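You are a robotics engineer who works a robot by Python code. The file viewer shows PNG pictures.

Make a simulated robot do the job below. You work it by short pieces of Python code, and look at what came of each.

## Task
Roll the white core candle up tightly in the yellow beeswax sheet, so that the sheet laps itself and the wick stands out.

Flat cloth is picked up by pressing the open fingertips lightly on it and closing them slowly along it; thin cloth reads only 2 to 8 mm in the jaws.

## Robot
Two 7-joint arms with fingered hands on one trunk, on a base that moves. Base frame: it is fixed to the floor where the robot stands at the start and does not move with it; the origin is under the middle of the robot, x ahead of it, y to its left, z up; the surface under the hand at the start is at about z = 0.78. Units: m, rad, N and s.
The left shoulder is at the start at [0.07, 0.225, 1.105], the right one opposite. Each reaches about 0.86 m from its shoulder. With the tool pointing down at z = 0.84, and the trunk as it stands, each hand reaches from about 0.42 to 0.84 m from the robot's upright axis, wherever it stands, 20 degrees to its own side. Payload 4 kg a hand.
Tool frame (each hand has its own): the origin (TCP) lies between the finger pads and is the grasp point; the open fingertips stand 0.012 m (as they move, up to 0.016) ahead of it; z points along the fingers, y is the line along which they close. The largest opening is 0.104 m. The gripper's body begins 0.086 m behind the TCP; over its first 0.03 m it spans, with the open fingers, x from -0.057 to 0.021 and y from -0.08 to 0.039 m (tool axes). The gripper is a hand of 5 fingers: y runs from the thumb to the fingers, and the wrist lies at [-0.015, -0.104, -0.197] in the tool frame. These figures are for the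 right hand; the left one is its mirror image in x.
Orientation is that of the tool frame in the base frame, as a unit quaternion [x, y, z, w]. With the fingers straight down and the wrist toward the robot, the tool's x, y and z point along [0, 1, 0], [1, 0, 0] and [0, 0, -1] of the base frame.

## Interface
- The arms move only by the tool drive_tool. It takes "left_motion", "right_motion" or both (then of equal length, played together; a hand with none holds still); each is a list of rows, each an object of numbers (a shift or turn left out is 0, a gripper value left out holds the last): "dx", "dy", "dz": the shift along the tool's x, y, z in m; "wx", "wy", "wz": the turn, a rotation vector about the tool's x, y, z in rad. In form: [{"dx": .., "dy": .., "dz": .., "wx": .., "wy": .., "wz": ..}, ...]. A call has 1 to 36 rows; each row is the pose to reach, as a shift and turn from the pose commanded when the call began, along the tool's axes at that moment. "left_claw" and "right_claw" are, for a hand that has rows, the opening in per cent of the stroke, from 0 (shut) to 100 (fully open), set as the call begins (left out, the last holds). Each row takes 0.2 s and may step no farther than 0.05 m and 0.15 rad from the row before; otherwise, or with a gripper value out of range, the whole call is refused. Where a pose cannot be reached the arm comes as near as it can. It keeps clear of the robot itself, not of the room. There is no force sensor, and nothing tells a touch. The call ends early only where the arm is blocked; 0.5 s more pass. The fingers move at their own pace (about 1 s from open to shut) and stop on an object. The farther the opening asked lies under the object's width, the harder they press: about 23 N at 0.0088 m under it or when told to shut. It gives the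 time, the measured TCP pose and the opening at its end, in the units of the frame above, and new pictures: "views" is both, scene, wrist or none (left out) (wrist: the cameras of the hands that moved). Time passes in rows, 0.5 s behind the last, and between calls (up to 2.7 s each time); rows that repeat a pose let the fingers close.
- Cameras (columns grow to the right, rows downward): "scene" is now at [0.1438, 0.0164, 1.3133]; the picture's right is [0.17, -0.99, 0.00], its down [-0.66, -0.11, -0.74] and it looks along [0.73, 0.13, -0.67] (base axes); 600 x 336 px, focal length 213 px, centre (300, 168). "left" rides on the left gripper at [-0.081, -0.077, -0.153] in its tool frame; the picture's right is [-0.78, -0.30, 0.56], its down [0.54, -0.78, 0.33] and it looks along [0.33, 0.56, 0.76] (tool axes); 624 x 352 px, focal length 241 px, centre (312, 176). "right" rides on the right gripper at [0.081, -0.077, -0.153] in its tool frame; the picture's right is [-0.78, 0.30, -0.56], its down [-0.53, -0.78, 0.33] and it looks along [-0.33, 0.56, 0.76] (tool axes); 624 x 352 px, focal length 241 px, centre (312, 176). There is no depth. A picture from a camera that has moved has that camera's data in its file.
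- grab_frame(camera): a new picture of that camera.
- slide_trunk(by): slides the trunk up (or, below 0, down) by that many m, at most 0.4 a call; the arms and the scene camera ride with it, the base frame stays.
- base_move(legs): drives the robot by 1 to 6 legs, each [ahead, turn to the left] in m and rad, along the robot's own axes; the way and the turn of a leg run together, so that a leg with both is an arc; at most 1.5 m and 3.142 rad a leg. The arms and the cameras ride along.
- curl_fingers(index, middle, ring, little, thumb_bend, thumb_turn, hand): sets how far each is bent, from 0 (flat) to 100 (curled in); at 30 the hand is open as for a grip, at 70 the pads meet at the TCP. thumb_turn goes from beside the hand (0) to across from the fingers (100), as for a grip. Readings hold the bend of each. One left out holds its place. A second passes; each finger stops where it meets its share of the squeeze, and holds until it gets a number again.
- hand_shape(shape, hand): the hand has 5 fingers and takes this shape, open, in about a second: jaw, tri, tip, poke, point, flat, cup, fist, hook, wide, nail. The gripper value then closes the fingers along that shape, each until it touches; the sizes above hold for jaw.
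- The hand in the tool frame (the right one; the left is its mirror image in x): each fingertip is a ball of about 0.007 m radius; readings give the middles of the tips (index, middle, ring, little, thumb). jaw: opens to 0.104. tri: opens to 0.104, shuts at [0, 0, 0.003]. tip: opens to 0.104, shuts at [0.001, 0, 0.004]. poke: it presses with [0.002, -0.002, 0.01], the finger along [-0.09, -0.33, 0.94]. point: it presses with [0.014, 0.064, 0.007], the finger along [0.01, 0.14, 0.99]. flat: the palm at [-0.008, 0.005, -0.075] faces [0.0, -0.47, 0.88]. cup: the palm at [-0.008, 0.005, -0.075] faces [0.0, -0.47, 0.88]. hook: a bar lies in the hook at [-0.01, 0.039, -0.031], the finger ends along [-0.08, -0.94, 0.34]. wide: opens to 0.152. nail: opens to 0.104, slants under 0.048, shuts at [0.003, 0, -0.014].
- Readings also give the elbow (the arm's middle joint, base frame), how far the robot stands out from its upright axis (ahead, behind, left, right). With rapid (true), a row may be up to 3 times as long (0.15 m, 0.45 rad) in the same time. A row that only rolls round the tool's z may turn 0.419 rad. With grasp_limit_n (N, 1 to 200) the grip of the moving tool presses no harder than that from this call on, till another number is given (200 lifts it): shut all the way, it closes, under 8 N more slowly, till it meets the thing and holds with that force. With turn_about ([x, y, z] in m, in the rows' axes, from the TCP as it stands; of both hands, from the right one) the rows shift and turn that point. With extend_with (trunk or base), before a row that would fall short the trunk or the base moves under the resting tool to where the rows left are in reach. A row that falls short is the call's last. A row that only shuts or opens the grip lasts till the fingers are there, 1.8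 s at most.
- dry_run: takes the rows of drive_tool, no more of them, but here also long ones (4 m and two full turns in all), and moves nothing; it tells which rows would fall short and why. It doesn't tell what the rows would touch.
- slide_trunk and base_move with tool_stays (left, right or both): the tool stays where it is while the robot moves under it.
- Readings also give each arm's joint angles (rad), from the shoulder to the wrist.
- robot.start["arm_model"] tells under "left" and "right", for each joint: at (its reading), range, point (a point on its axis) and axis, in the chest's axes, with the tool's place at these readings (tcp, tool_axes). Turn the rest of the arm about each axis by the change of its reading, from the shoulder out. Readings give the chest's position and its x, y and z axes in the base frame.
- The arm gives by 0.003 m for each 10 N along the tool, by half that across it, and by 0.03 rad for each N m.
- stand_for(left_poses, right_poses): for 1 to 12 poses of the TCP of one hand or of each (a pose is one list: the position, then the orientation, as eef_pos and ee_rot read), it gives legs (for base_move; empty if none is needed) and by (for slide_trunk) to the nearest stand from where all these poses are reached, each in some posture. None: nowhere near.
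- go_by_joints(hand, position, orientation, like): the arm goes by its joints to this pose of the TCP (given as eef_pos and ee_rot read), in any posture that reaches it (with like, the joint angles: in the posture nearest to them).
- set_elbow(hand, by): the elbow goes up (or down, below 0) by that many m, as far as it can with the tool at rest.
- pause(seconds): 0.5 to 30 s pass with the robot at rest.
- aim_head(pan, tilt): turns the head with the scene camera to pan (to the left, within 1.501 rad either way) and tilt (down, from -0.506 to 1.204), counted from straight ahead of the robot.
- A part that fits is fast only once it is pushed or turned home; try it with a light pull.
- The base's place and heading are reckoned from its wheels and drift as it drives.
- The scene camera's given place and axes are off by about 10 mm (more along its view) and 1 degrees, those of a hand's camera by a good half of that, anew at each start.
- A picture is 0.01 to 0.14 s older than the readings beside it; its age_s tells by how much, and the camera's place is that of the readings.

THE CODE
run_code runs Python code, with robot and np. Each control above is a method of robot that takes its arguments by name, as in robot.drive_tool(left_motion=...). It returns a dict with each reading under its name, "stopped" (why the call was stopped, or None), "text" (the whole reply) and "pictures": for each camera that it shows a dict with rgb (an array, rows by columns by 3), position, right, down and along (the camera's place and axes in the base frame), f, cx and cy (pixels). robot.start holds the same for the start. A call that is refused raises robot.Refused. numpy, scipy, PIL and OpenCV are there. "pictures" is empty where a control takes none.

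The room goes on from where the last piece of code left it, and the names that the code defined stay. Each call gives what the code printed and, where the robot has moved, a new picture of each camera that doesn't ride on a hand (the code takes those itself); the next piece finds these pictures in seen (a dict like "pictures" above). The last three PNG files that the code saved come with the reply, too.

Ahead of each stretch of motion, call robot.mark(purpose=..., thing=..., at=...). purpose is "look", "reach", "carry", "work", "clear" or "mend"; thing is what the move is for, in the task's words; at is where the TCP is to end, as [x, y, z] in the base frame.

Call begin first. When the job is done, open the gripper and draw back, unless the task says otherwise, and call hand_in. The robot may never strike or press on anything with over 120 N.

Request:
begin()

```text
The code runs in /workdir/runs/start0.
time: 0.0
left_eef_pos: [0.4028, 0.4321, 1.1006]
left_ee_rot: [0.707, 0.707, 0.0, 0.0]
left_opening: 0.1035
left_shape: jaw
left_bend: [30.0, 30.0, 30.0, 30.0, 30.0, 97.0]
left_fingertips: [[-0.006, 0.0581, 0.0025], [0.0106, 0.0594, 0.0046], [0.0286, 0.06, -0.0007], [0.043, 0.0573, -0.0195], [-0.0002, -0.0591, 0.0018]]
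left_joint angles: [0.0, 1.522, 0.73, 2.028, 1.573, -1.662, 0.424]
left_elbow: [0.0822, 0.5584, 1.1025]
right_eef_pos: [0.6099, -0.0287, 1.0231]
right_ee_rot: [0.707, 0.707, 0.0, -0.001]
right_opening: 0.1036
right_shape: jaw
right_bend: [30.0, 30.0, 30.0, 30.0, 30.0, 97.0]
right_fingertips: [[0.0058, 0.0582, 0.0029], [-0.0104, 0.0594, 0.0042], [-0.0283, 0.059, 0.0005], [-0.0429, 0.0567, -0.0188], [-0.0002, -0.0585, 0.0024]]
right_joint angles: [1.693, 0.351, -1.379, 1.548, -2.059, 1.557, -1.988]
right_elbow: [0.3824, -0.3197, 1.146]
trunk travel left (down, up): [-0.6, 0.34]
robot x, y, heading: [-0.0014, -0.0002, 0.003]
stands out: [0.686, 0.27, 0.621, 0.389]
chest position: [0.0002, 0.0008, 1.1047]
chest axes: [[1.0, 0.0, -0.0002], [0.0, 1.0, -0.0002], [0.0002, 0.0002, 1.0]]
head pan, tilt: [0.171, 0.731]
at 0 s; pictures: scene
```

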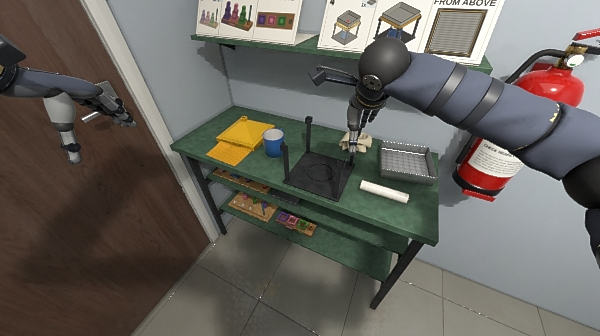

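```python
from PIL import Image
import json
print(robot.start.keys())
def save(pic,name,scale=2,crop=None):
    im=Image.fromarray(pic['rgb'])
    if crop: im=im.crop(crop)
    im=im.resize((int(im.width*scale),int(im.height*scale)),Image.LANCZOS)
    im.save(name)
P={}
for c in ['scene','left','right']:
    r=robot.grab_frame(camera=c)
    P[c]=r['pictures'][c]
    print(c,{k:v for k,v in P[c].items() if k!='rgb'})
save(P['scene'],'s.png',4,(160,80,460,260))
save(P['left'],'l.png',2)
save(P['right'],'r.png',2)
print(robot.start['arm_model'])
```

```text
dict_keys(['stopped', 'text', 'time', 'left_eef_pos', 'left_ee_rot', 'left_opening', 'left_shape', 'left_bend', 'left_fingertips', 'left_joint angles', 'left_elbow', 'right_eef_pos', 'right_ee_rot', 'right_opening', 'right_shape', 'right_bend', 'right_fingertips', 'right_joint angles', 'right_elbow', 'trunk travel left (down, up)', 'robot x, y, heading', 'stands out', 'chest position', 'chest axes', 'head pan, tilt', 'pictures', 'arm_model'])
scene {'position': array([0.1438, 0.0164, 1.3133]), 'right': array([ 1.701e-01, -9.854e-01,  1.000e-04]), 'down': array([-0.658 , -0.1137, -0.7443]), 'along': array([ 0.7335,  0.1265, -0.6678]), 'f': 212.8, 'cx': 300.0, 'cy': 168.0, 'age_s': 0.041}
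left {'position': array([0.328 , 0.35  , 1.2537]), 'right': array([-0.2962, -0.7761, -0.5567]), 'down': array([-0.7768,  0.5349, -0.3323]), 'along': array([ 0.5557,  0.334 , -0.7613]), 'f': 240.8, 'cx': 312.0, 'cy': 176.0, 'age_s': 0.031}
right {'position': array([0.5336, 0.0529, 1.1772]), 'right': array([ 0.2966, -0.7765,  0.556 ]), 'down': array([-0.7777, -0.5342, -0.3314]), 'along': array([ 0.5544, -0.334 , -0.7623]), 'f': 240.8, 'cx': 312.0, 'cy': 176.0, 'age_s': 0.038}
{'left': {'at': [-0.00035, 1.52193, 0.72972, 2.0272, 1.57254, -1.66243, 0.42481], 'range': [[-1.15192, 2.96706], [-0.40143, 2.56563], [-2.56563, 2.56563], [0.03491, 2.51327], [-2.86234, 2.86234], [-2.00713, 2.00713], [-3.00197, 3.00197]], 'point': [[0.0698, 0.1548, 0.0001], [0.0698, 0.2248, 0.0001], [0.0698, 0.3237, -0.0047], [0.0847, 0.5551, -0.0026], [0.1577, 0.5325, 0.0638], [0.2988, 0.4458, 0.1943], [0.3319, 0.4458, 0.1503]], 'axis': [[0.0, -1.0, -0.0002], [1.0, 0.0, -0.0002], [0.0, -0.9988, 0.0487], [0.6665, -0.0363, -0.7446], [-0.6692, 0.4111, -0.619], [-0.3297, -0.9108, -0.2484], [-0.6019, 0.0001, 0.7985]], 'slides': [False, False, False, False, False, False, False], 'tcp': [0.4032, 0.4308, -0.003], 'tool_axes': [[0.0006, 1.0, 0.0003], [1.0, -0.0006, 0.0002], [0.0002, 0.0003, -1.0]]}, 'right': {'at': [1.69297, 0.35116, -1.37846, 1.54793, -2.05879, 1.55718, -1.9888], 'range': [[-1.15192, 2.96706], [-0.40143, 2.56563], [-2.56563, 2.56563], [0.03491, 2.51327], [-2.86234, 2.86234], [-2.00713, 2.00713], [-3.00197, 3.00197]], 'point': [[0.0698, -0.1552, 0.0001], [0.0698, -0.2252, 0.0], [0.1621, -0.2592, 0.0114], [0.3836, -0.3203, 0.0424], [0.4351, -0.2369, 0.0678], [0.5053, -0.0443, 0.117], [0.5384, -0.0443, 0.0731]], 'axis': [[0.0, -1.0, -0.0002], [0.122, 0.0002, -0.9925], [0.932, -0.3439, 0.1145],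 [-0.185, -0.1796, 0.9662], [0.3329, 0.9136, 0.2335], [-0.73, 0.4065, -0.5494], [0.6014, 0.0, -0.799]], 'slides': [False, False, False, False, False, False, False], 'tcp': [0.6097, -0.0293, -0.0803], 'tool_axes': [[0.0005, 1.0, 0.0004], [1.0, -0.0005, -0.0006], [-0.0006, 0.0004, -1.0]]}}
at 0 s; pictures: s.png, l.png, r.png
```

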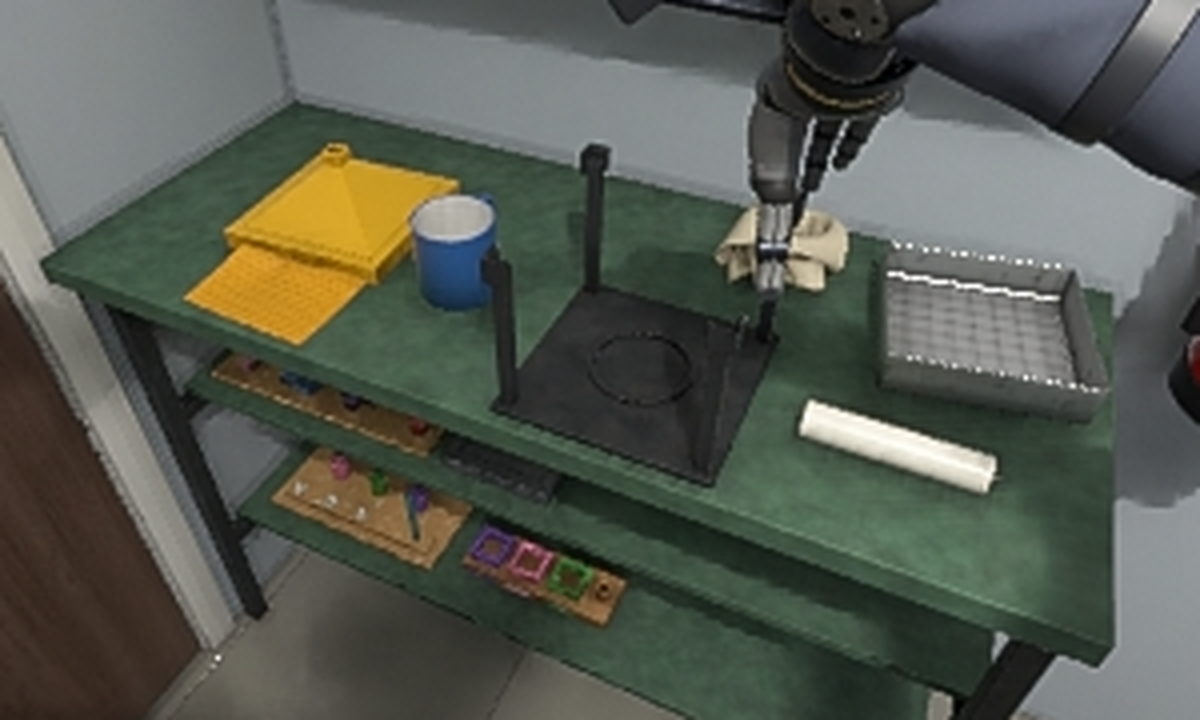

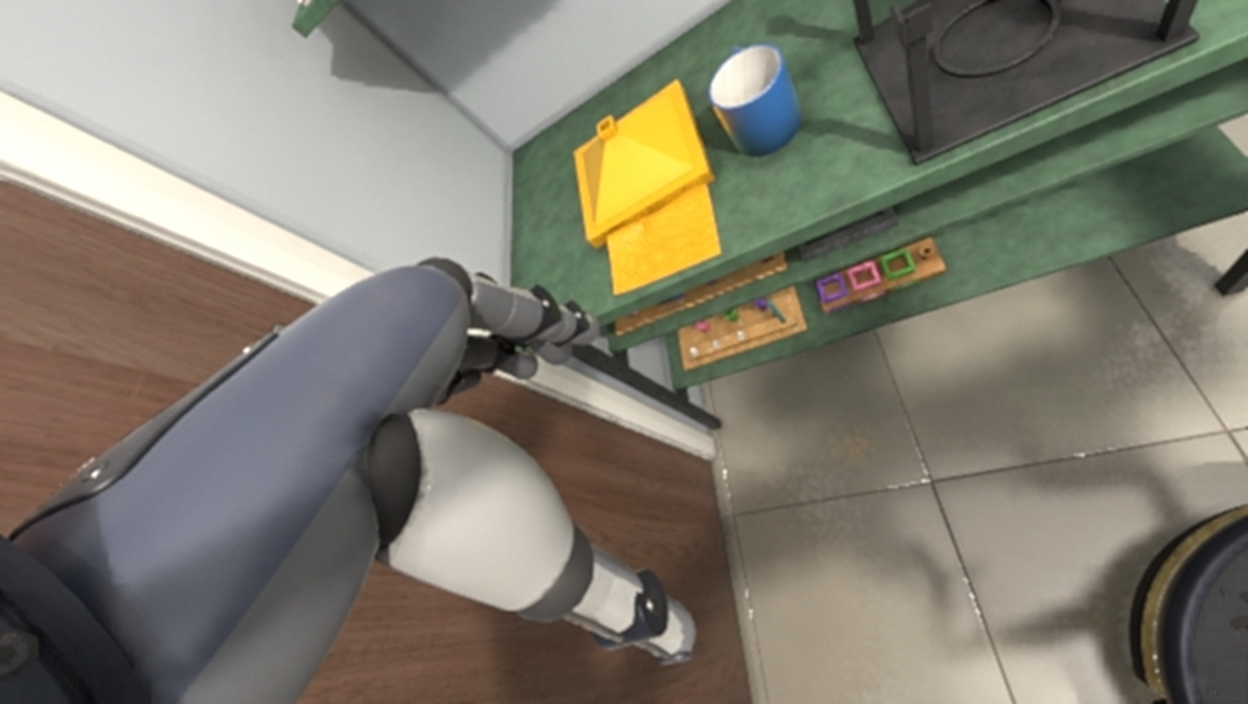

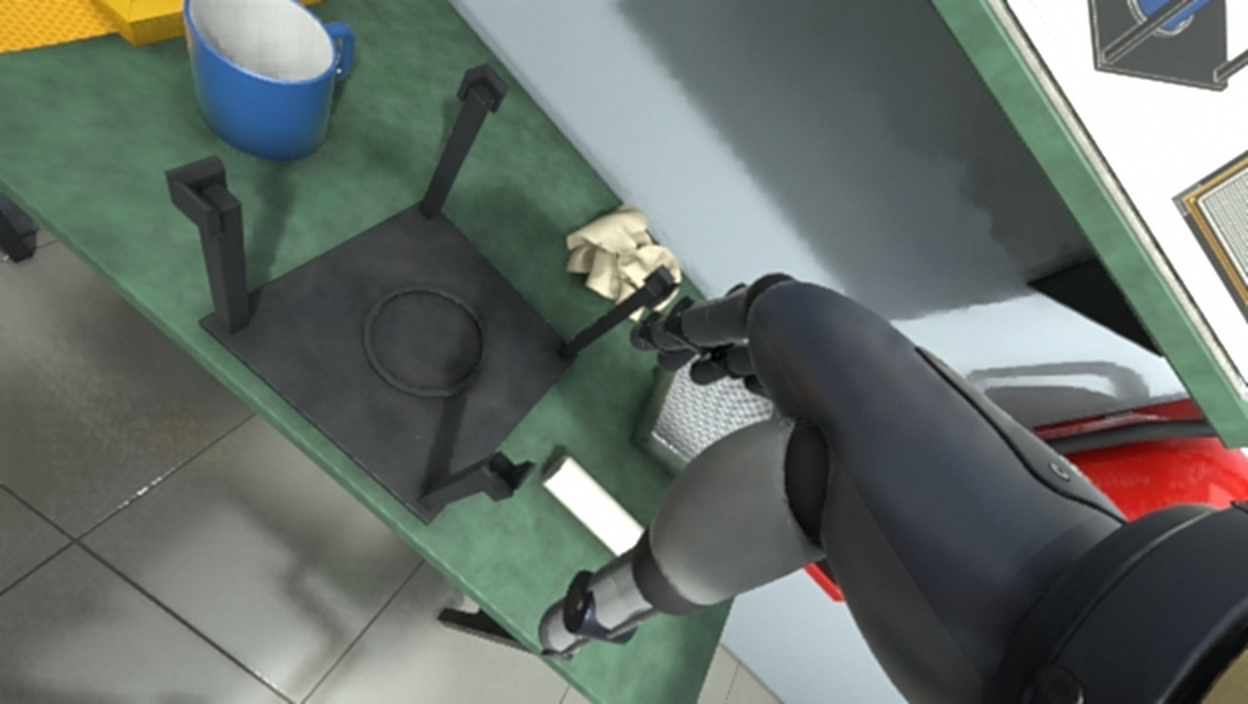

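```python
save(P['left'],'l.png',8,(270,20,420,160))
save(P['scene'],'s.png',10,(190,100,300,180))
save(P['right'],'r.png',6,(0,0,200,100))
def ray(p,u,v):
    d=p['along']+p['right']*(u-p['cx'])/p['f']+p['down']*(v-p['cy'])/p['f']
    return d/np.linalg.norm(d)
def hit(p,u,v,z=0.78):
    d=ray(p,u,v); t=(z-p['position'][2])/d[2]
    return p['position']+t*d
def proj(p,X):
    d=np.asarray(X)-p['position']
    return np.array([p['cx']+p['f']*d@p['right']/(d@p['along']),p['cy']+p['f']*d@p['down']/(d@p['along'])])
def tri(obs):
    A=np.zeros((3,3));b=np.zeros(3)
    for p,u,v in obs:
        d=ray(p,u,v);M=np.eye(3)-np.outer(d,d);A+=M;b+=M@p['position']
    X=np.linalg.solve(A,b)
    return X,[np.round(proj(p,X)-[u,v],1) for p,u,v in obs]
```

```text
at 0 s; pictures: l.png, s.png, r.png
```

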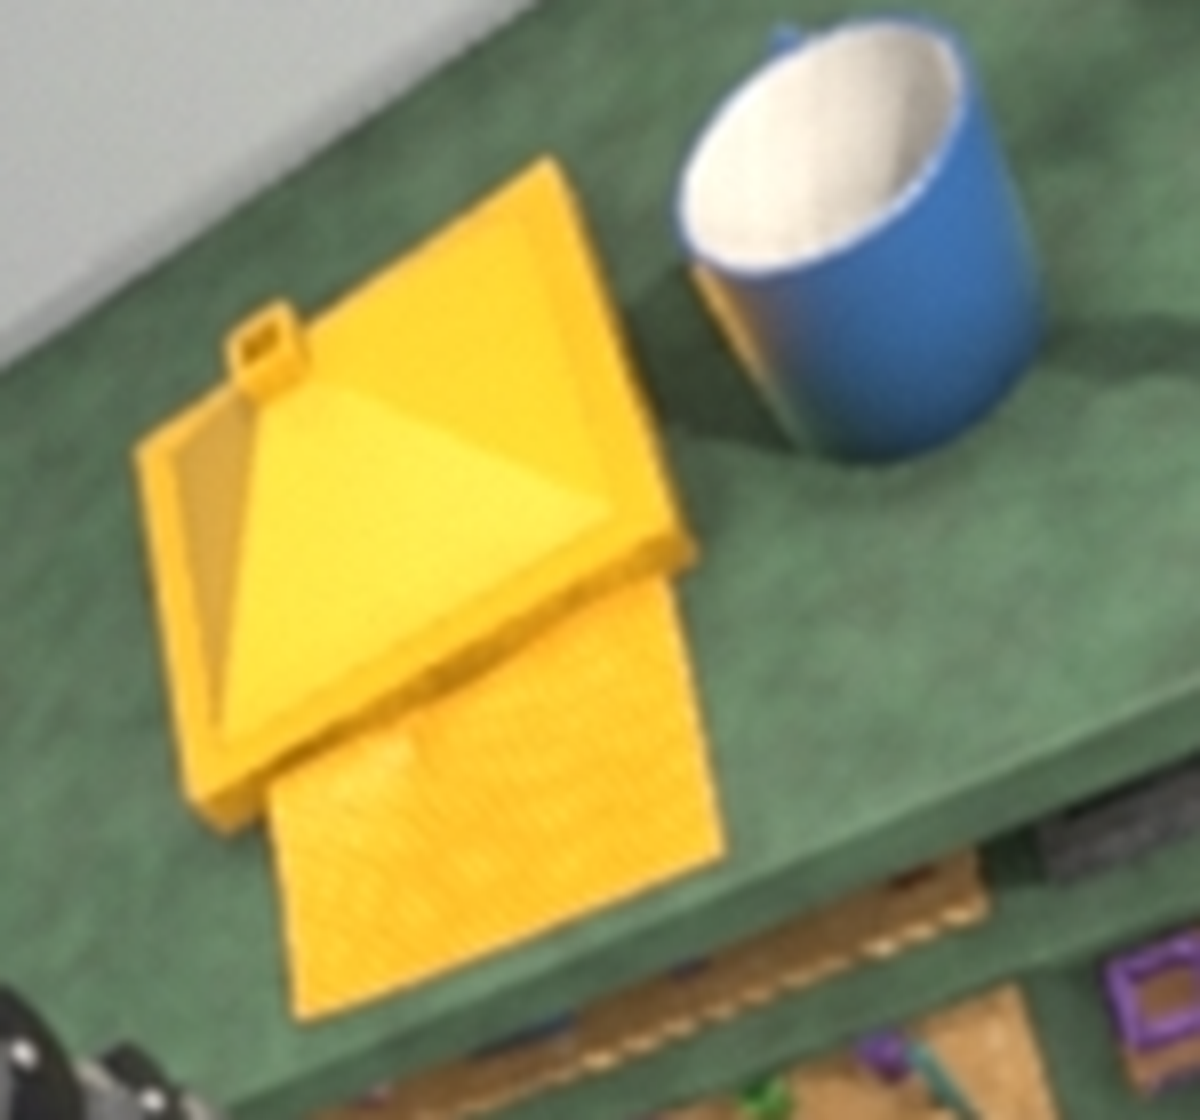

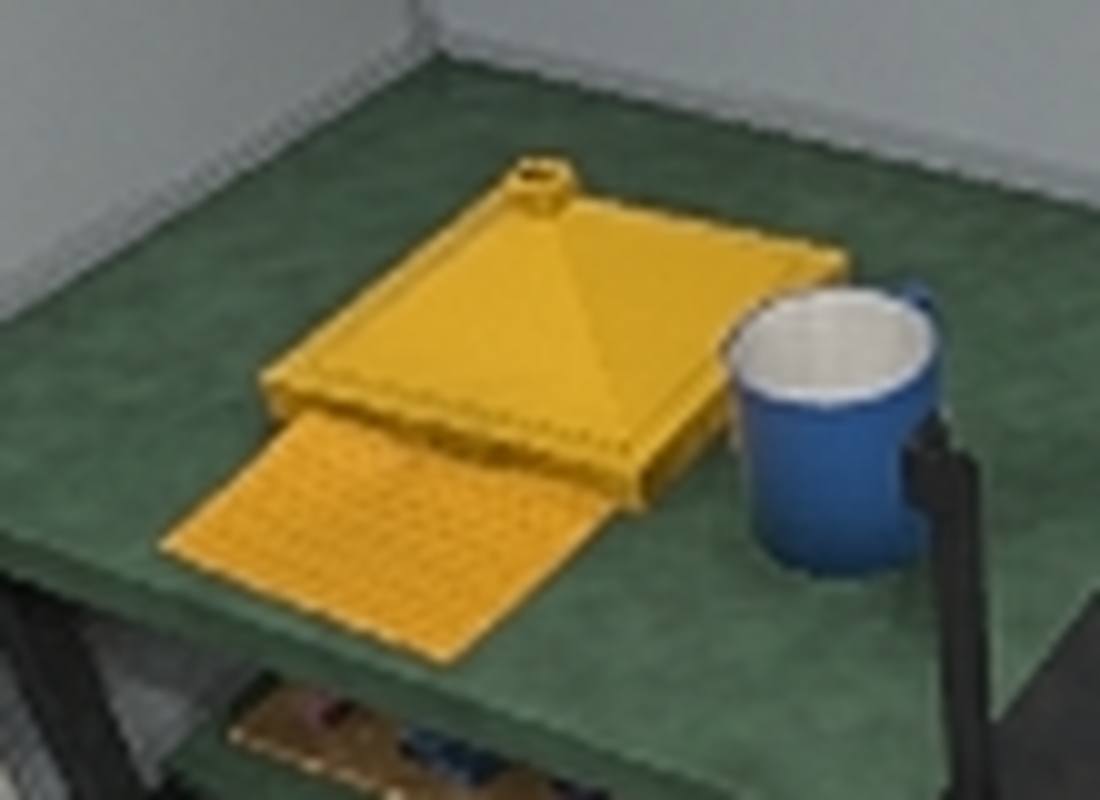

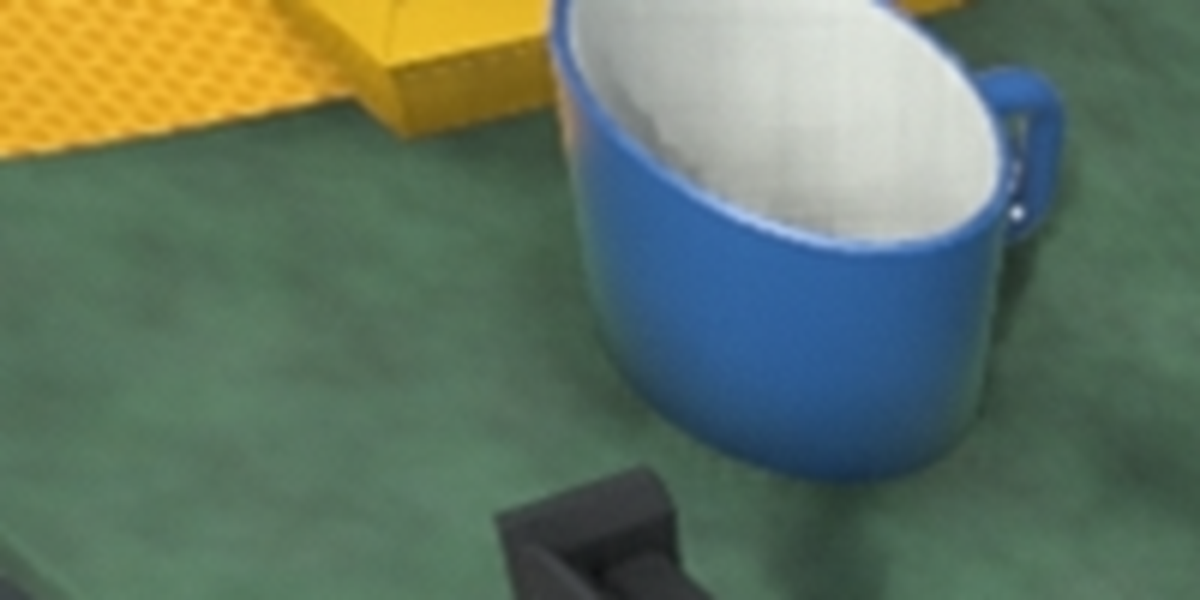

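```python
S,L,Rr=P['scene'],P['left'],P['right']
def lz(x,y): return (L,270+x/8,20+y/8)
def sz(x,y): return (S,190+x/10,100+y/10)
def rz(x,y): return (Rr,x/6,y/6)
pts={'sheet near L':[lz(298,1022),sz(158,546)],
'sheet near R':[lz(727,853),sz(445,666)],
'sheet far L':[lz(268,785),sz(312,408)],
'sheet far R':[lz(668,578),sz(615,510),rz(355,97)],
'fun NL top':[lz(188,800),sz(260,378)],
'fun NR top':[lz(677,530),sz(636,478),rz(393,68)],
'fun NR bot':[lz(697,560),sz(638,512),rz(410,140)],
'fun FR top':[lz(550,155),sz(845,252)],
'spout':[lz(262,340),sz(538,172)],
}
for k,o in pts.items():
    X,e=tri(o); print(k,X.round(3),e,[hit(*a).round(3) for a in o])
# candle
def sc(x,y): return (S,160+x/4,80+y/4)
for n,a in {'cl':sc(803,418),'cr':sc(990,473)}.items(): print(n,hit(*a,z=0.795))
for n,a in {'NL':sc(45,262),'NR':sc(1112,645),'FL':sc(297,100),'FR':sc(1112,293)}.items(): print(n,hit(*a,z=0.78))
save(S,'s.png',12,(345,165,425,215))
save(Rr,'r.png',8,(240,200,360,310))
save(S,'s2.png',4,(180,0,510,70))
```

```text
sheet near L [0.823 0.568 0.712] [array([0.1, 0.4]), array([ 0.2, -0.3])] [array([0.763, 0.541, 0.78 ]), array([0.745, 0.506, 0.78 ])]
sheet near R [0.748 0.394 0.732] [array([0.3, 1. ]), array([ 0.3, -0.6])] [array([0.713, 0.389, 0.78 ]), array([0.695, 0.363, 0.78 ])]
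sheet far L [0.921 0.535 0.728] [array([0.5, 1. ]), array([ 0.3, -0.7])] [array([0.867, 0.517, 0.78 ]), array([0.847, 0.488, 0.78 ])]
sheet far R [0.818 0.353 0.77 ] [array([4.4, 1.8]), array([-2.7, -1.3]), array([ 7.6, -1.2])] [array([0.823, 0.359, 0.78 ]), array([0.799, 0.332, 0.78 ]), array([0.801, 0.348, 0.78 ])]
fun NL top [0.938 0.569 0.732] [array([0.7, 1.4]), array([ 0.4, -1. ])] [array([0.889, 0.549, 0.78 ]), array([0.864, 0.521, 0.78 ])]
fun NR top [0.819 0.342 0.785] [array([4. , 1.2]), array([-2.9, -1. ]), array([ 7.8, -0.2])] [array([0.838, 0.348, 0.78 ]), array([0.822, 0.331, 0.78 ]), array([0.815, 0.35 , 0.78 ])]
fun NR bot [0.818 0.342 0.768] [array([4.4, 1.7]), array([-2.5, -0.9]), array([ 6.7, -2.3])] [array([0.821, 0.348, 0.78 ]), array([0.799, 0.322, 0.78 ]), array([0.8  , 0.335, 0.78 ])]
fun FR top [1.071 0.308 0.754] [array([1.3, 2.4]), array([ 0.3, -1.6])] [array([1.047, 0.308, 0.78 ]), array([1.014, 0.292, 0.78 ])]
spout [0.997 0.431 0.827] [array([1.4, 2.2]), array([ 0.2, -1.5])] [array([1.086, 0.441, 0.78 ]), array([1.064, 0.467, 0.78 ])]
cl [ 0.66607047 -0.1004988   0.795     ]
cr [ 0.63016641 -0.24320542  0.795     ]
NL [0.77756949 0.68145218 0.78      ]
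NR [ 0.50011475 -0.30202338  0.78      ]
FL [1.18750342 0.57013533 0.78      ]
FR [ 0.91362957 -0.420394    0.78      ]
at 0 s; pictures: s.png, r.png, s2.png
```

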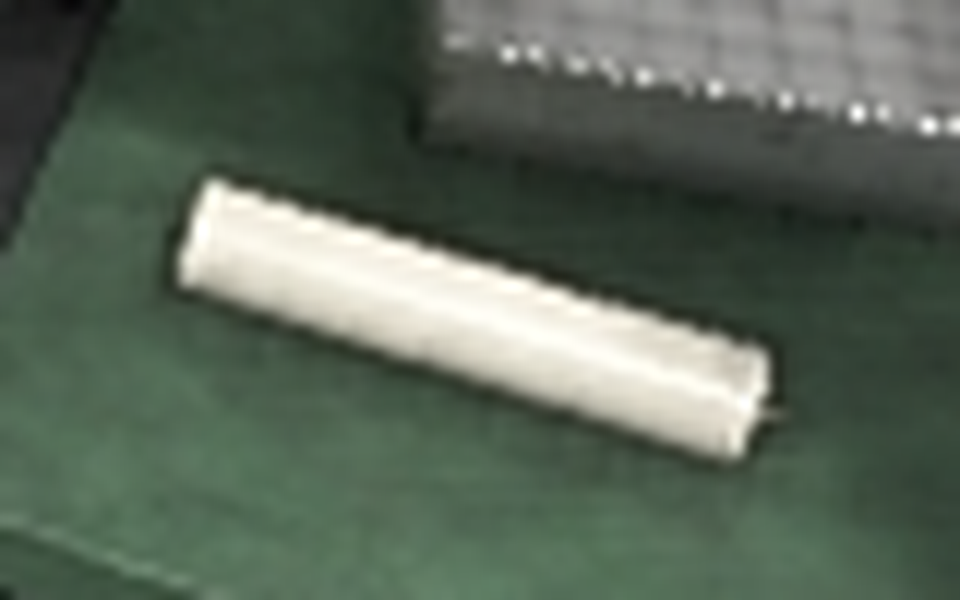

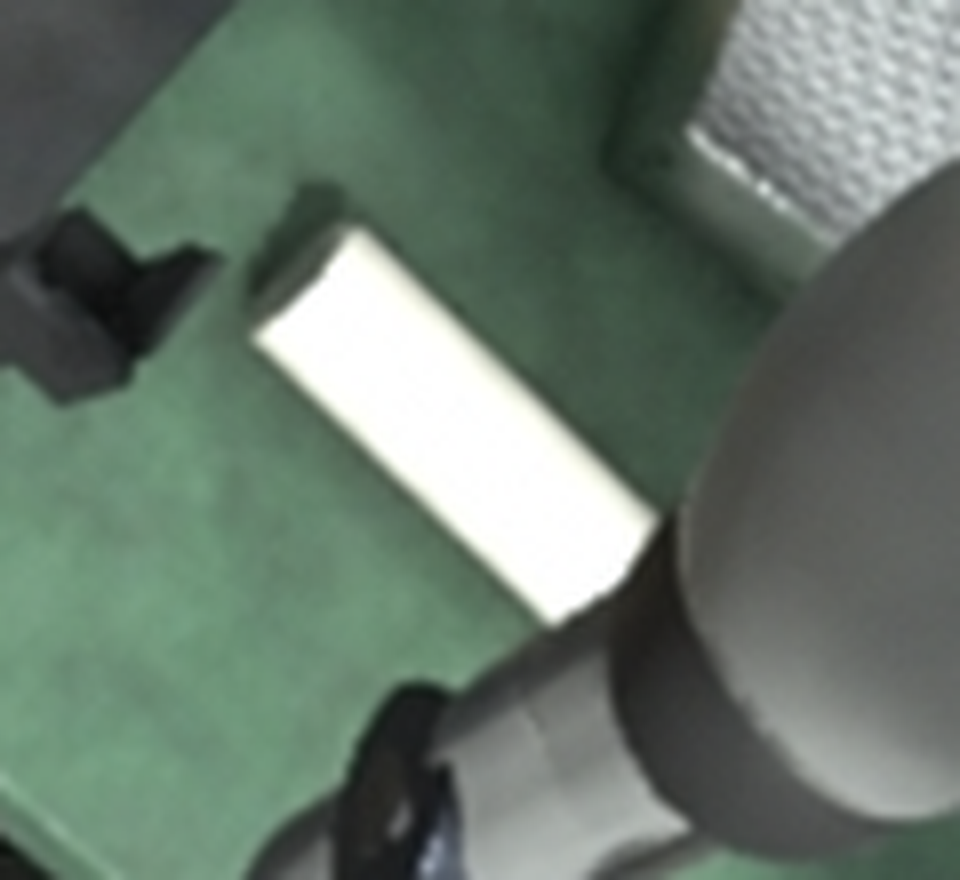

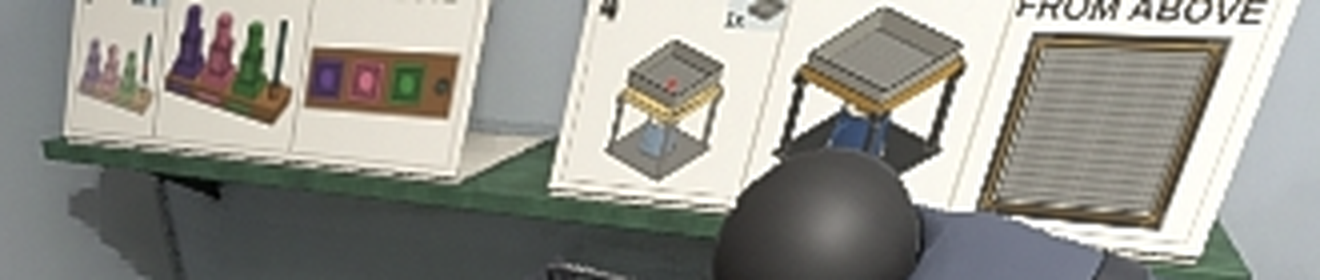

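```python
from PIL import ImageDraw
def zoom(pic,name,crop,scale,step=10,marks=None,gamma=1.0):
    a=pic['rgb']
    if gamma!=1.0: a=(255*(a/255.)**gamma).astype(np.uint8)
    im=Image.fromarray(a).crop(crop)
    im=im.resize((int(im.width*scale),int(im.height*scale)),Image.BICUBIC)
    d=ImageDraw.Draw(im)
    x0,y0,x1,y1=crop
    for x in range((x0//step+1)*step,x1,step):
        d.line([((x-x0)*scale,0),((x-x0)*scale,8)],fill=(255,0,0)); d.text(((x-x0)*scale+2,8),str(x),fill=(255,0,0))
    for y in range((y0//step+1)*step,y1,step):
        d.line([(0,(y-y0)*scale),(8,(y-y0)*scale)],fill=(255,0,0)); d.text((10,(y-y0)*scale-5),str(y),fill=(255,0,0))
    if marks is not None:
        for m in marks:
            u,v=(m[0]-x0)*scale,(m[1]-y0)*scale
            d.ellipse([u-3,v-3,u+3,v+3],outline=(255,0,255))
    im.save(name)
zoom(S,'s.png',(260,100,380,210),10,gamma=0.6)
zoom(Rr,'r.png',(70,20,350,280),4,step=20,gamma=0.6)
zoom(S,'s2.png',(0,0,300,200),4,step=20,gamma=0.7)
```

```text
at 0 s; pictures: s.png, r.png, s2.png
```

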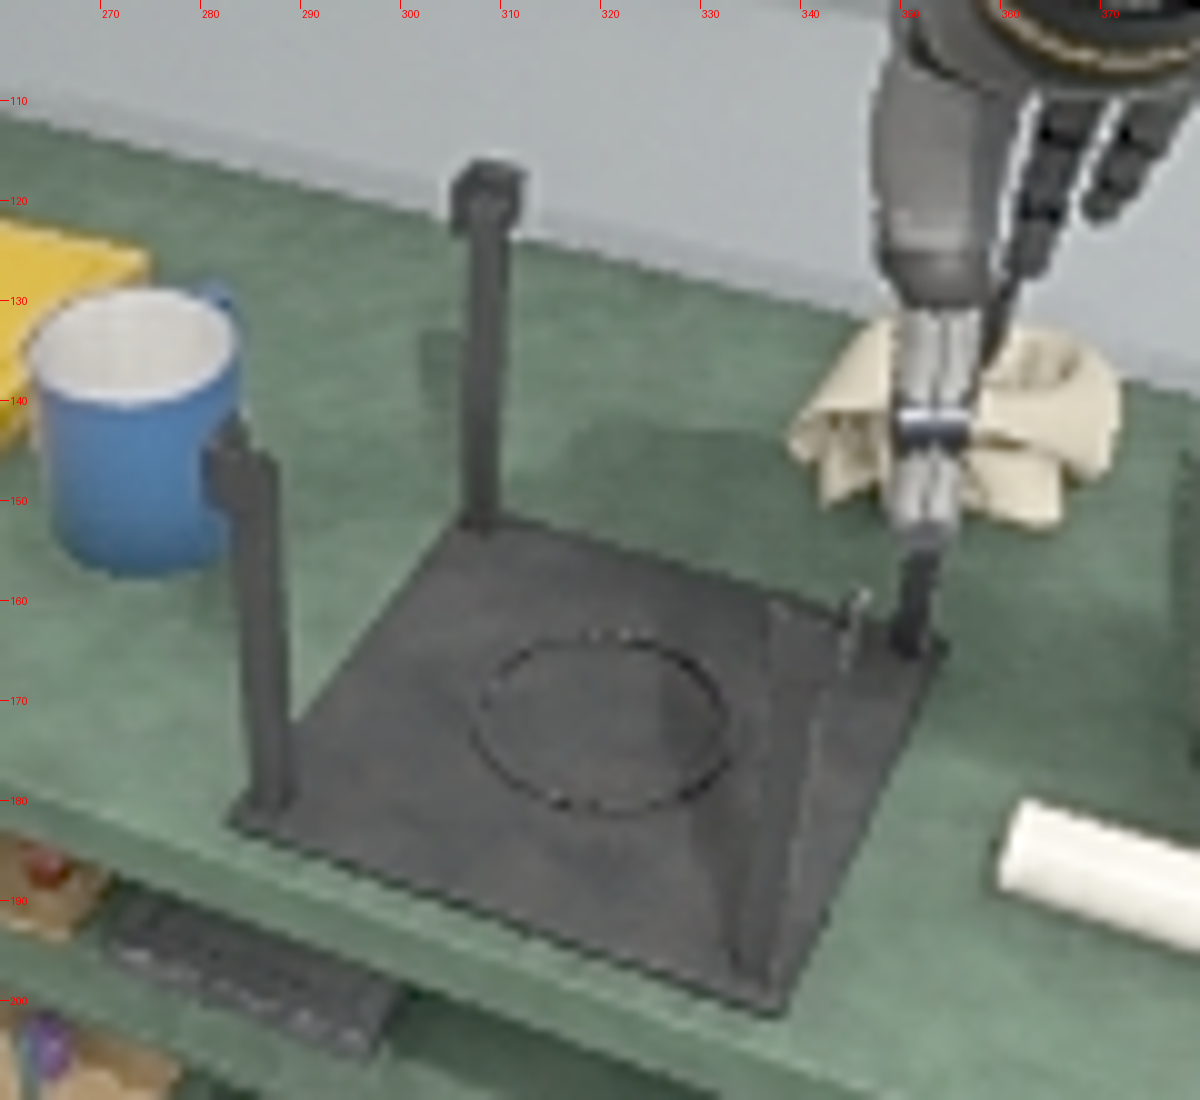

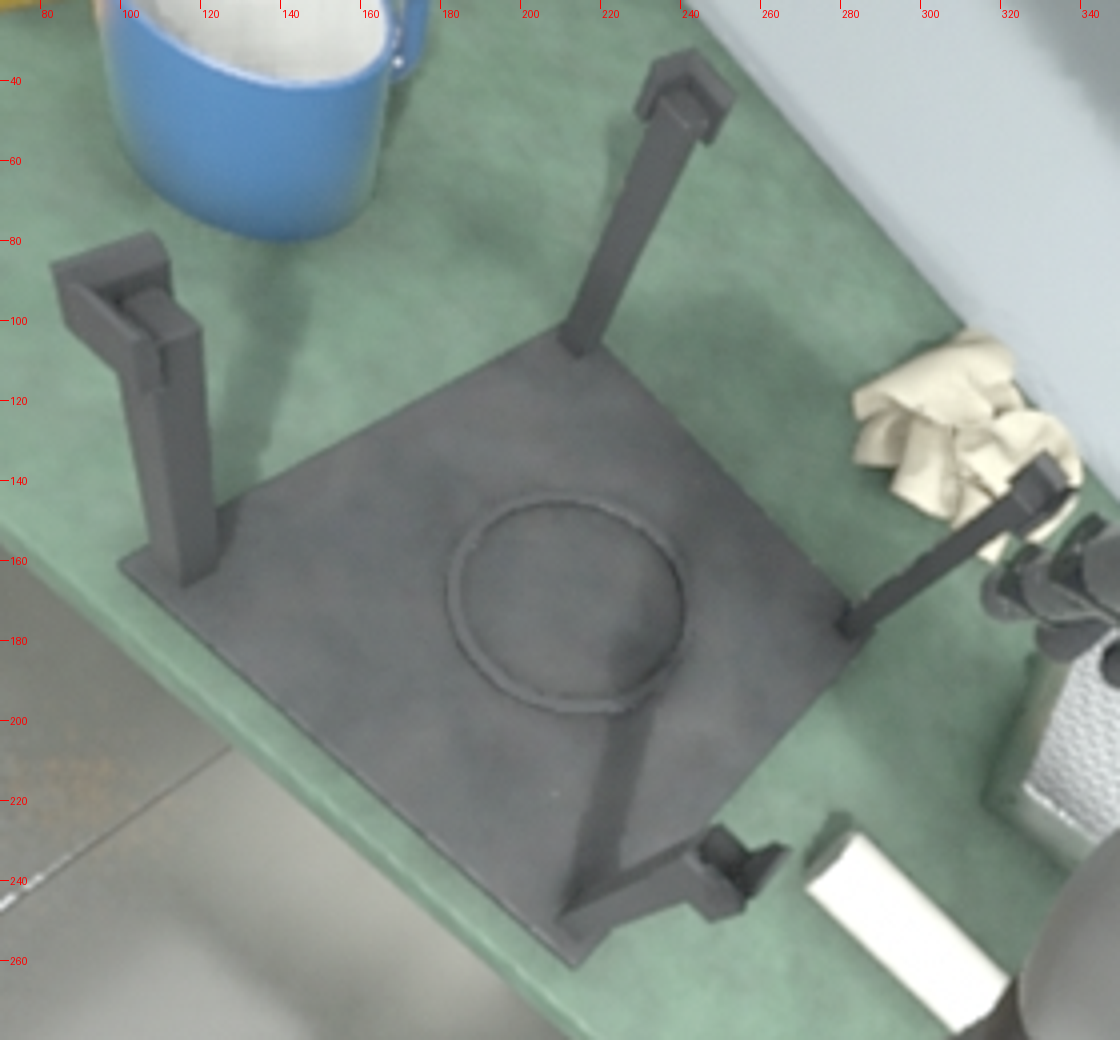

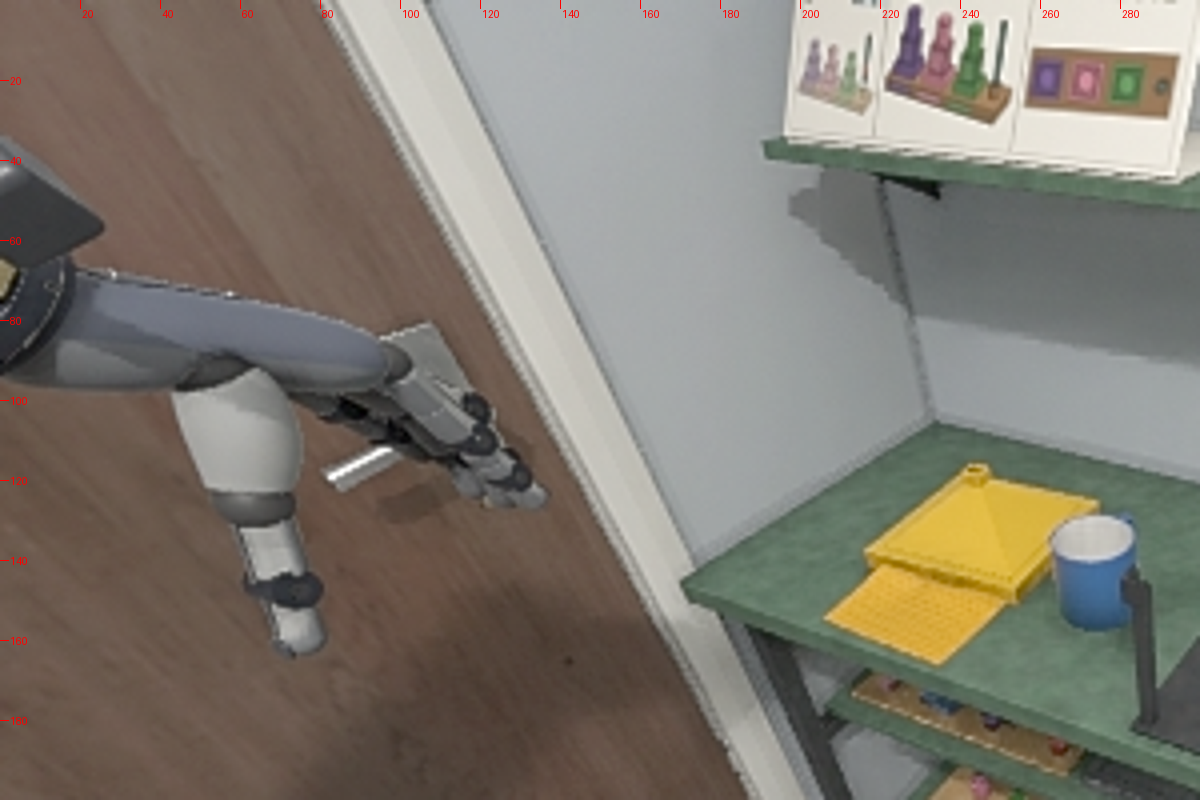

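```python
from scipy.spatial.transform import Rotation as Rot
from scipy.optimize import least_squares
st=robot.start
def toolT(r,h): return np.array(r[h+'_eef_pos']),Rot.from_quat(r[h+'_ee_rot']).as_matrix()
def tips(r,h):
    p,R=toolT(r,h); return p+np.array(r[h+'_fingertips'])@R.T
tl,tr=tips(st,'left'),tips(st,'right')
print([proj(S,x).round(1) for x in tl]);print([proj(S,x).round(1) for x in tr])
zoom(L,'l.png',(230,120,370,345),5,step=20,gamma=0.7,marks=[proj(L,x) for x in tl])
zoom(Rr,'r.png',(250,120,390,345),5,step=20,gamma=0.6,marks=[proj(Rr,x) for x in tr])
zoom(L,'l2.png',(410,0,624,110),6,step=20,gamma=0.6)
```

```text
[array([126.1, 120.8]), array([120. , 120.7]), array([111. , 117.4]), array([ 97.8, 108.8]), array([ 66.7, 156.1])]
[array([347.3, 122.8]), array([353.3, 123.5]), array([360.3, 122.9]), array([367.5, 117.3]), array([349.6, 148.3])]
at 0 s; pictures: l.png, r.png, l2.png
```

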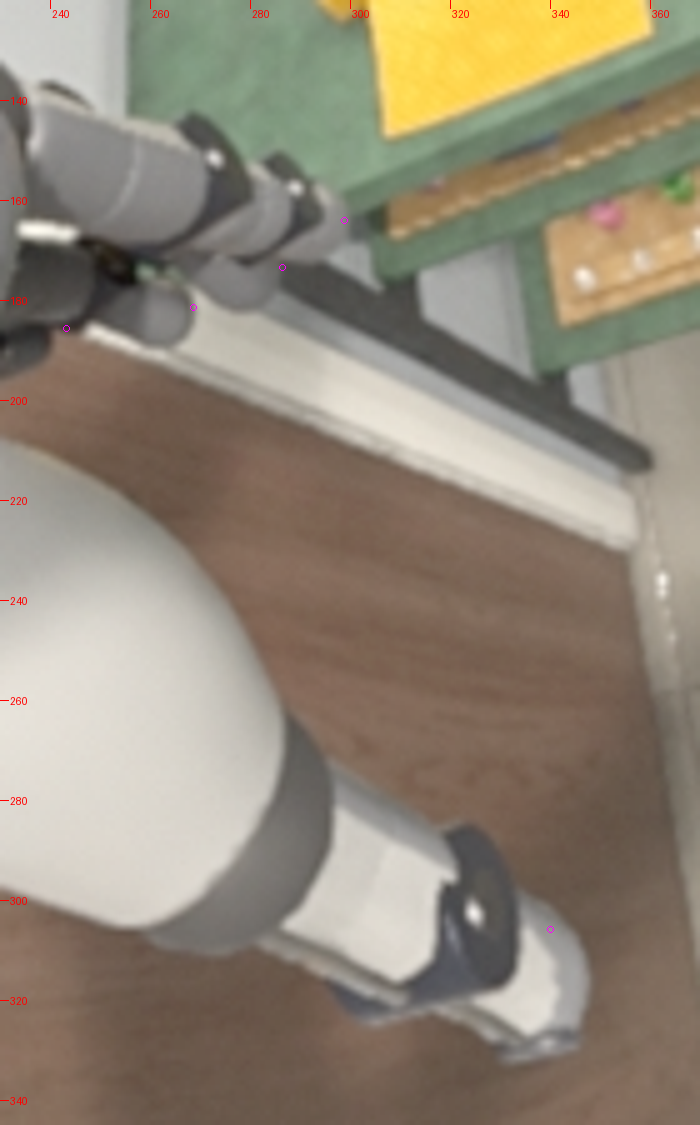

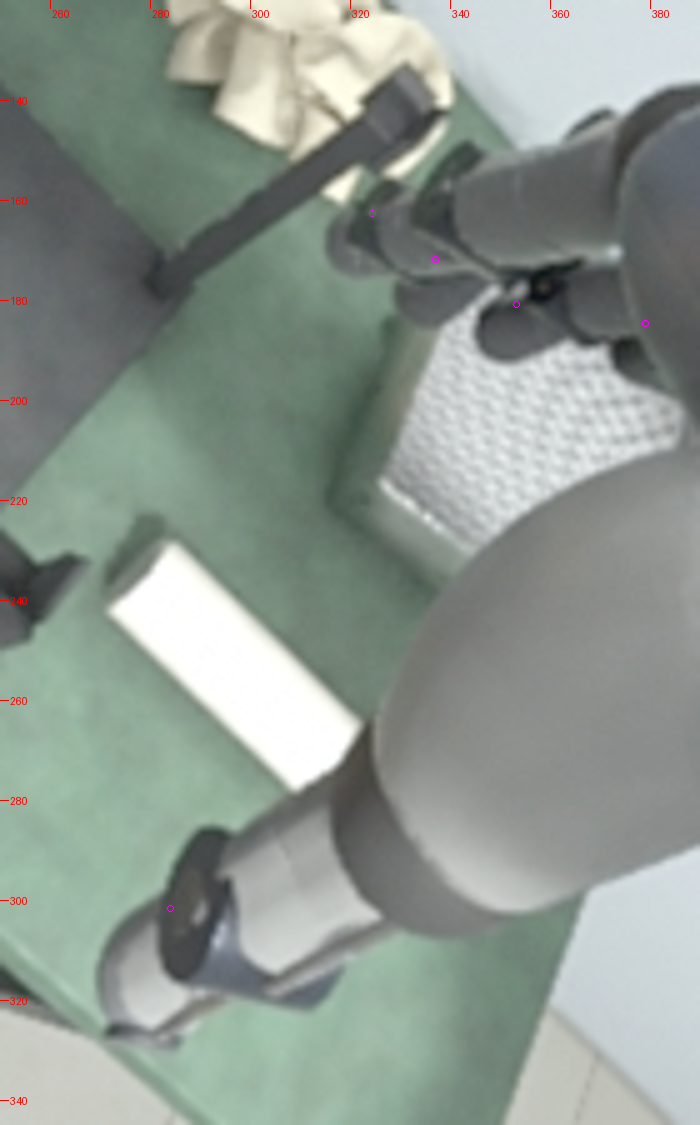

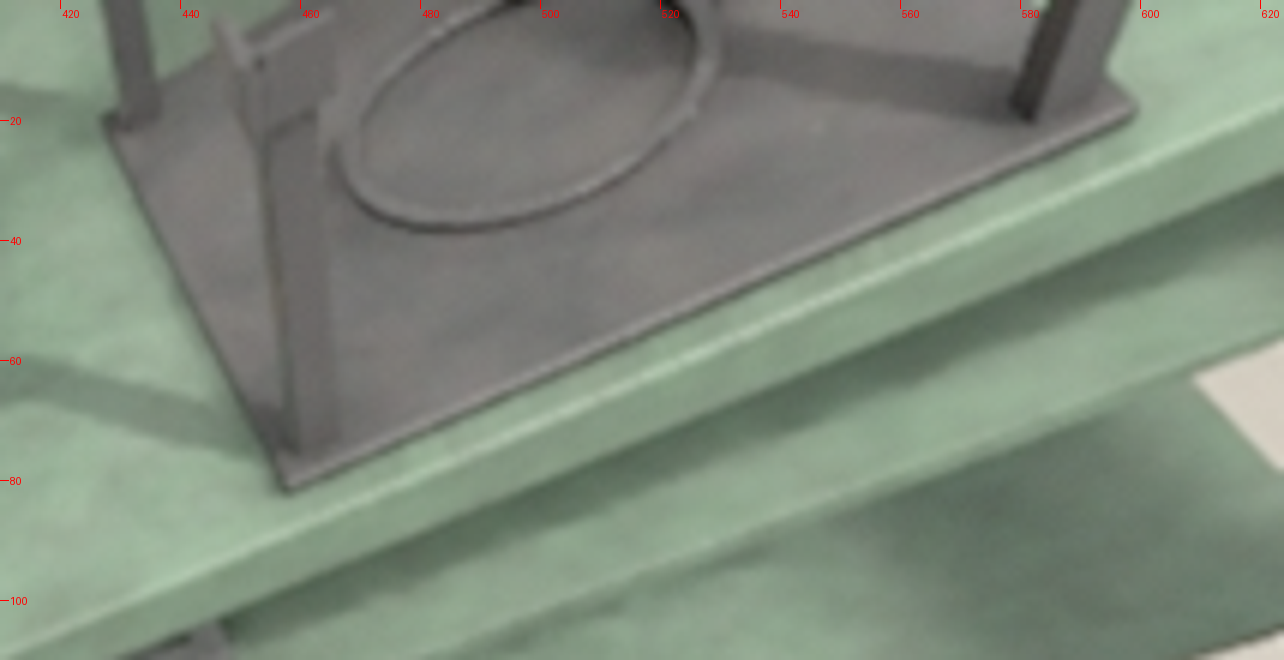

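```python
def corr(p,c):
    # c: 6 numbers in camera axes (shift, rotvec)
    M=np.stack([p['right'],p['down'],p['along']],1)
    U,_,Vt=np.linalg.svd(M);M=U@Vt
    M2=M@Rot.from_rotvec(c[3:]).as_matrix()
    q=dict(p);q['position']=p['position']+M@c[:3];q['right'],q['down'],q['along']=M2[:,0],M2[:,1],M2[:,2]
    return q
V={'S0':('scene',S),'L0':('left',L),'R0':('right',Rr)}
def l_(x,y): return ('L0',270+x/8,20+y/8)
def s_(x,y): return ('S0',190+x/10,100+y/10)
def r_(x,y): return ('R0',x/6,y/6)
OB={'shNL':([l_(298,1022),s_(158,546)],0.002),
'shNR':([l_(727,853),s_(445,666)],0.002),
'shFL':([l_(268,785),s_(312,408)],0.002),
'shFR':([l_(668,578),s_(615,510),r_(355,97)],0.002),
'fNLt':([l_(188,800),s_(260,378)],None),
'fNRt':([l_(677,530),s_(636,478),r_(393,68)],None),
'fNRb':([l_(697,560),s_(638,512),r_(410,140)],0.0),
'fFRt':([l_(550,155),s_(845,252)],None),
'spout':([l_(262,340),s_(538,172)],None),
'stNL':([('S0',282.8,182.3),('R0',99.5,161.2),('L0',457.5,81)],0.003),
'stNR':([('S0',338.2,201.5),('R0',213.7,261.8),('L0',599.5,18.3)],0.003),
'stFL':([('S0',306.3,150.5),('L0',427,20)],0.003),
'tFL':([('S0',234,105.3),('L0',256.7,75.5)],0.0),
'shelfL':([('S0',191,39),('L0',153,18)],None),
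}
FIX=[('L0',tl[0],293,165),('L0',tl[1],278.5,175),('L0',tl[2],262,183),
('R0',tr[0],322,168),('R0',tr[1],336,178),('R0',tr[2],352,185.5),
('S0',tl[0],133,123.5),('S0',tl[4],74,158.5),('S0',tr[2],362.5,125.5),('S0',tr[3],370,120),('S0',tr[4],352,151.5)]
CN=['scene','left','right']
def bundle(OB,FIX,V,verbose=True):
    keys=list(OB)
    X0=[tri([(V[v][1],a,b) for v,a,b in OB[k][0]])[0] for k in keys]
    x0=np.concatenate([np.zeros(18),[0.78],np.ravel(X0)])
    def res(x):
        C={c:x[6*i:6*i+6] for i,c in enumerate(CN)}
        W={v:corr(p,C[c]) for v,(c,p) in V.items()}
        r=[]
        for c in CN:
            k=1 if c=='scene' else .6
            r+=list(C[c][:3]/(np.array([.007,.007,.012])*k))+list(C[c][3:]/(0.012*k))
        r.append((x[18]-0.78)/0.01)
        for i,k in enumerate(keys):
            X=x[19+3*i:22+3*i]
            for v,a,b in OB[k][0]: r+=list((proj(W[v],X)-[a,b])/0.6)
            if OB[k][1] is not None: r.append((X[2]-x[18]-OB[k][1])/0.001)
        for v,X,a,b in FIX: r+=list((proj(W[v],X)-[a,b])/1.5)
        return np.array(r)
    s=least_squares(res,x0,loss='soft_l1',x_scale=0.01)
    x=s.x
    C={c:x[6*i:6*i+6] for i,c in enumerate(CN)}
    W={v:corr(p,C[c]) for v,(c,p) in V.items()}
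    XX={k:x[19+3*i:22+3*i] for i,k in enumerate(keys)}
    if verbose:
        print('cost',s.cost,'table',x[18]);
        for c in CN: print(c,C[c].round(4))
        for k in keys: print(k,XX[k].round(4),[tuple((proj(W[v],XX[k])-[a,b]).round(1).tolist()) for v,a,b in OB[k][0]])
        print([tuple((proj(W[v],X)-[a,b]).round(1).tolist()) for v,X,a,b in FIX])
    return C,W,XX,x[18]
C,W,XX,ZT=bundle(OB,FIX,V)
for n,a in {'NL':sc(45,262),'NR':sc(1112,645),'FL':sc(297,100),'FR':sc(1112,293)}.items(): print(n,hit(W['S0'],a[1],a[2],z=ZT).round(3))
print(np.linalg.norm(XX['shNL']-XX['shNR']),np.linalg.norm(XX['shFL']-XX['shFR']),np.linalg.norm(XX['shNL']-XX['shFL']),np.linalg.norm(XX['shFR']-XX['shNR']))
```

```text
cost 9.919846321422472 table 0.7805395853518825
scene [ 0.0002 -0.001  -0.0028  0.0088 -0.0141 -0.0007]
left [ 0.0035 -0.0008  0.0035  0.0007  0.011   0.0073]
right [ 0.0016 -0.0033  0.0022  0.0079  0.0013  0.0036]
shNL [0.7525 0.5278 0.7825] [(0.1, -0.1), (-0.3, -0.0)]
shNR [0.7029 0.3804 0.7824] [(0.1, -0.0), (-0.2, -0.2)]
shFL [0.8534 0.5044 0.7827] [(-0.3, 0.1), (0.7, 0.5)]
shFR [0.8092 0.3499 0.7825] [(0.2, 0.1), (-0.0, -0.2), (0.0, -0.0)]
fNLt [0.8541 0.5277 0.7994] [(0.1, 0.1), (0.1, -0.2)]
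fNRt [0.8111 0.3402 0.7979] [(-0.6, -0.5), (-0.3, -0.0), (-0.1, 0.4)]
fNRb [0.8096 0.3387 0.7803] [(0.5, -0.1), (0.4, 0.3), (-0.1, -0.4)]
fFRt [0.9972 0.3007 0.802 ] [(0.0, 0.0), (0.0, -0.1)]
spout [0.9231 0.4119 0.8721] [(-0.0, -0.0), (-0.0, 0.1)]
stNL [0.6503 0.1772 0.7838] [(-0.4, -0.1), (0.2, -0.2), (0.4, 0.7)]
stNR [ 0.5965 -0.02    0.7835] [(-0.1, 0.1), (0.0, 0.2), (-0.1, -0.1)]
stFL [0.847  0.1227 0.7837] [(0.2, 0.3), (-0.1, 0.0)]
tFL [1.2115 0.6058 0.7805] [(-0.3, -0.1), (0.1, -0.2)]
shelfL [0.9963 0.6025 1.1503] [(-0.0, -0.1), (0.0, 0.0)]
[(-0.9, 0.0), (1.1, -0.2), (-0.4, -0.1), (0.5, 0.2), (-0.7, -0.8), (-0.2, 0.8), (-0.6, 0.4), (1.0, 0.2), (0.6, -0.2), (0.3, -0.3), (0.4, -0.8)]
NL [0.789 0.711 0.781]
NR [ 0.507 -0.294  0.781]
FL [1.214 0.603 0.781]
FR [ 0.926 -0.409  0.781]
0.15549794876042444 0.1606933663935722 0.10356864805689171 0.11051214923326573
at 0 s; pictures: none, as the robot has not moved
```

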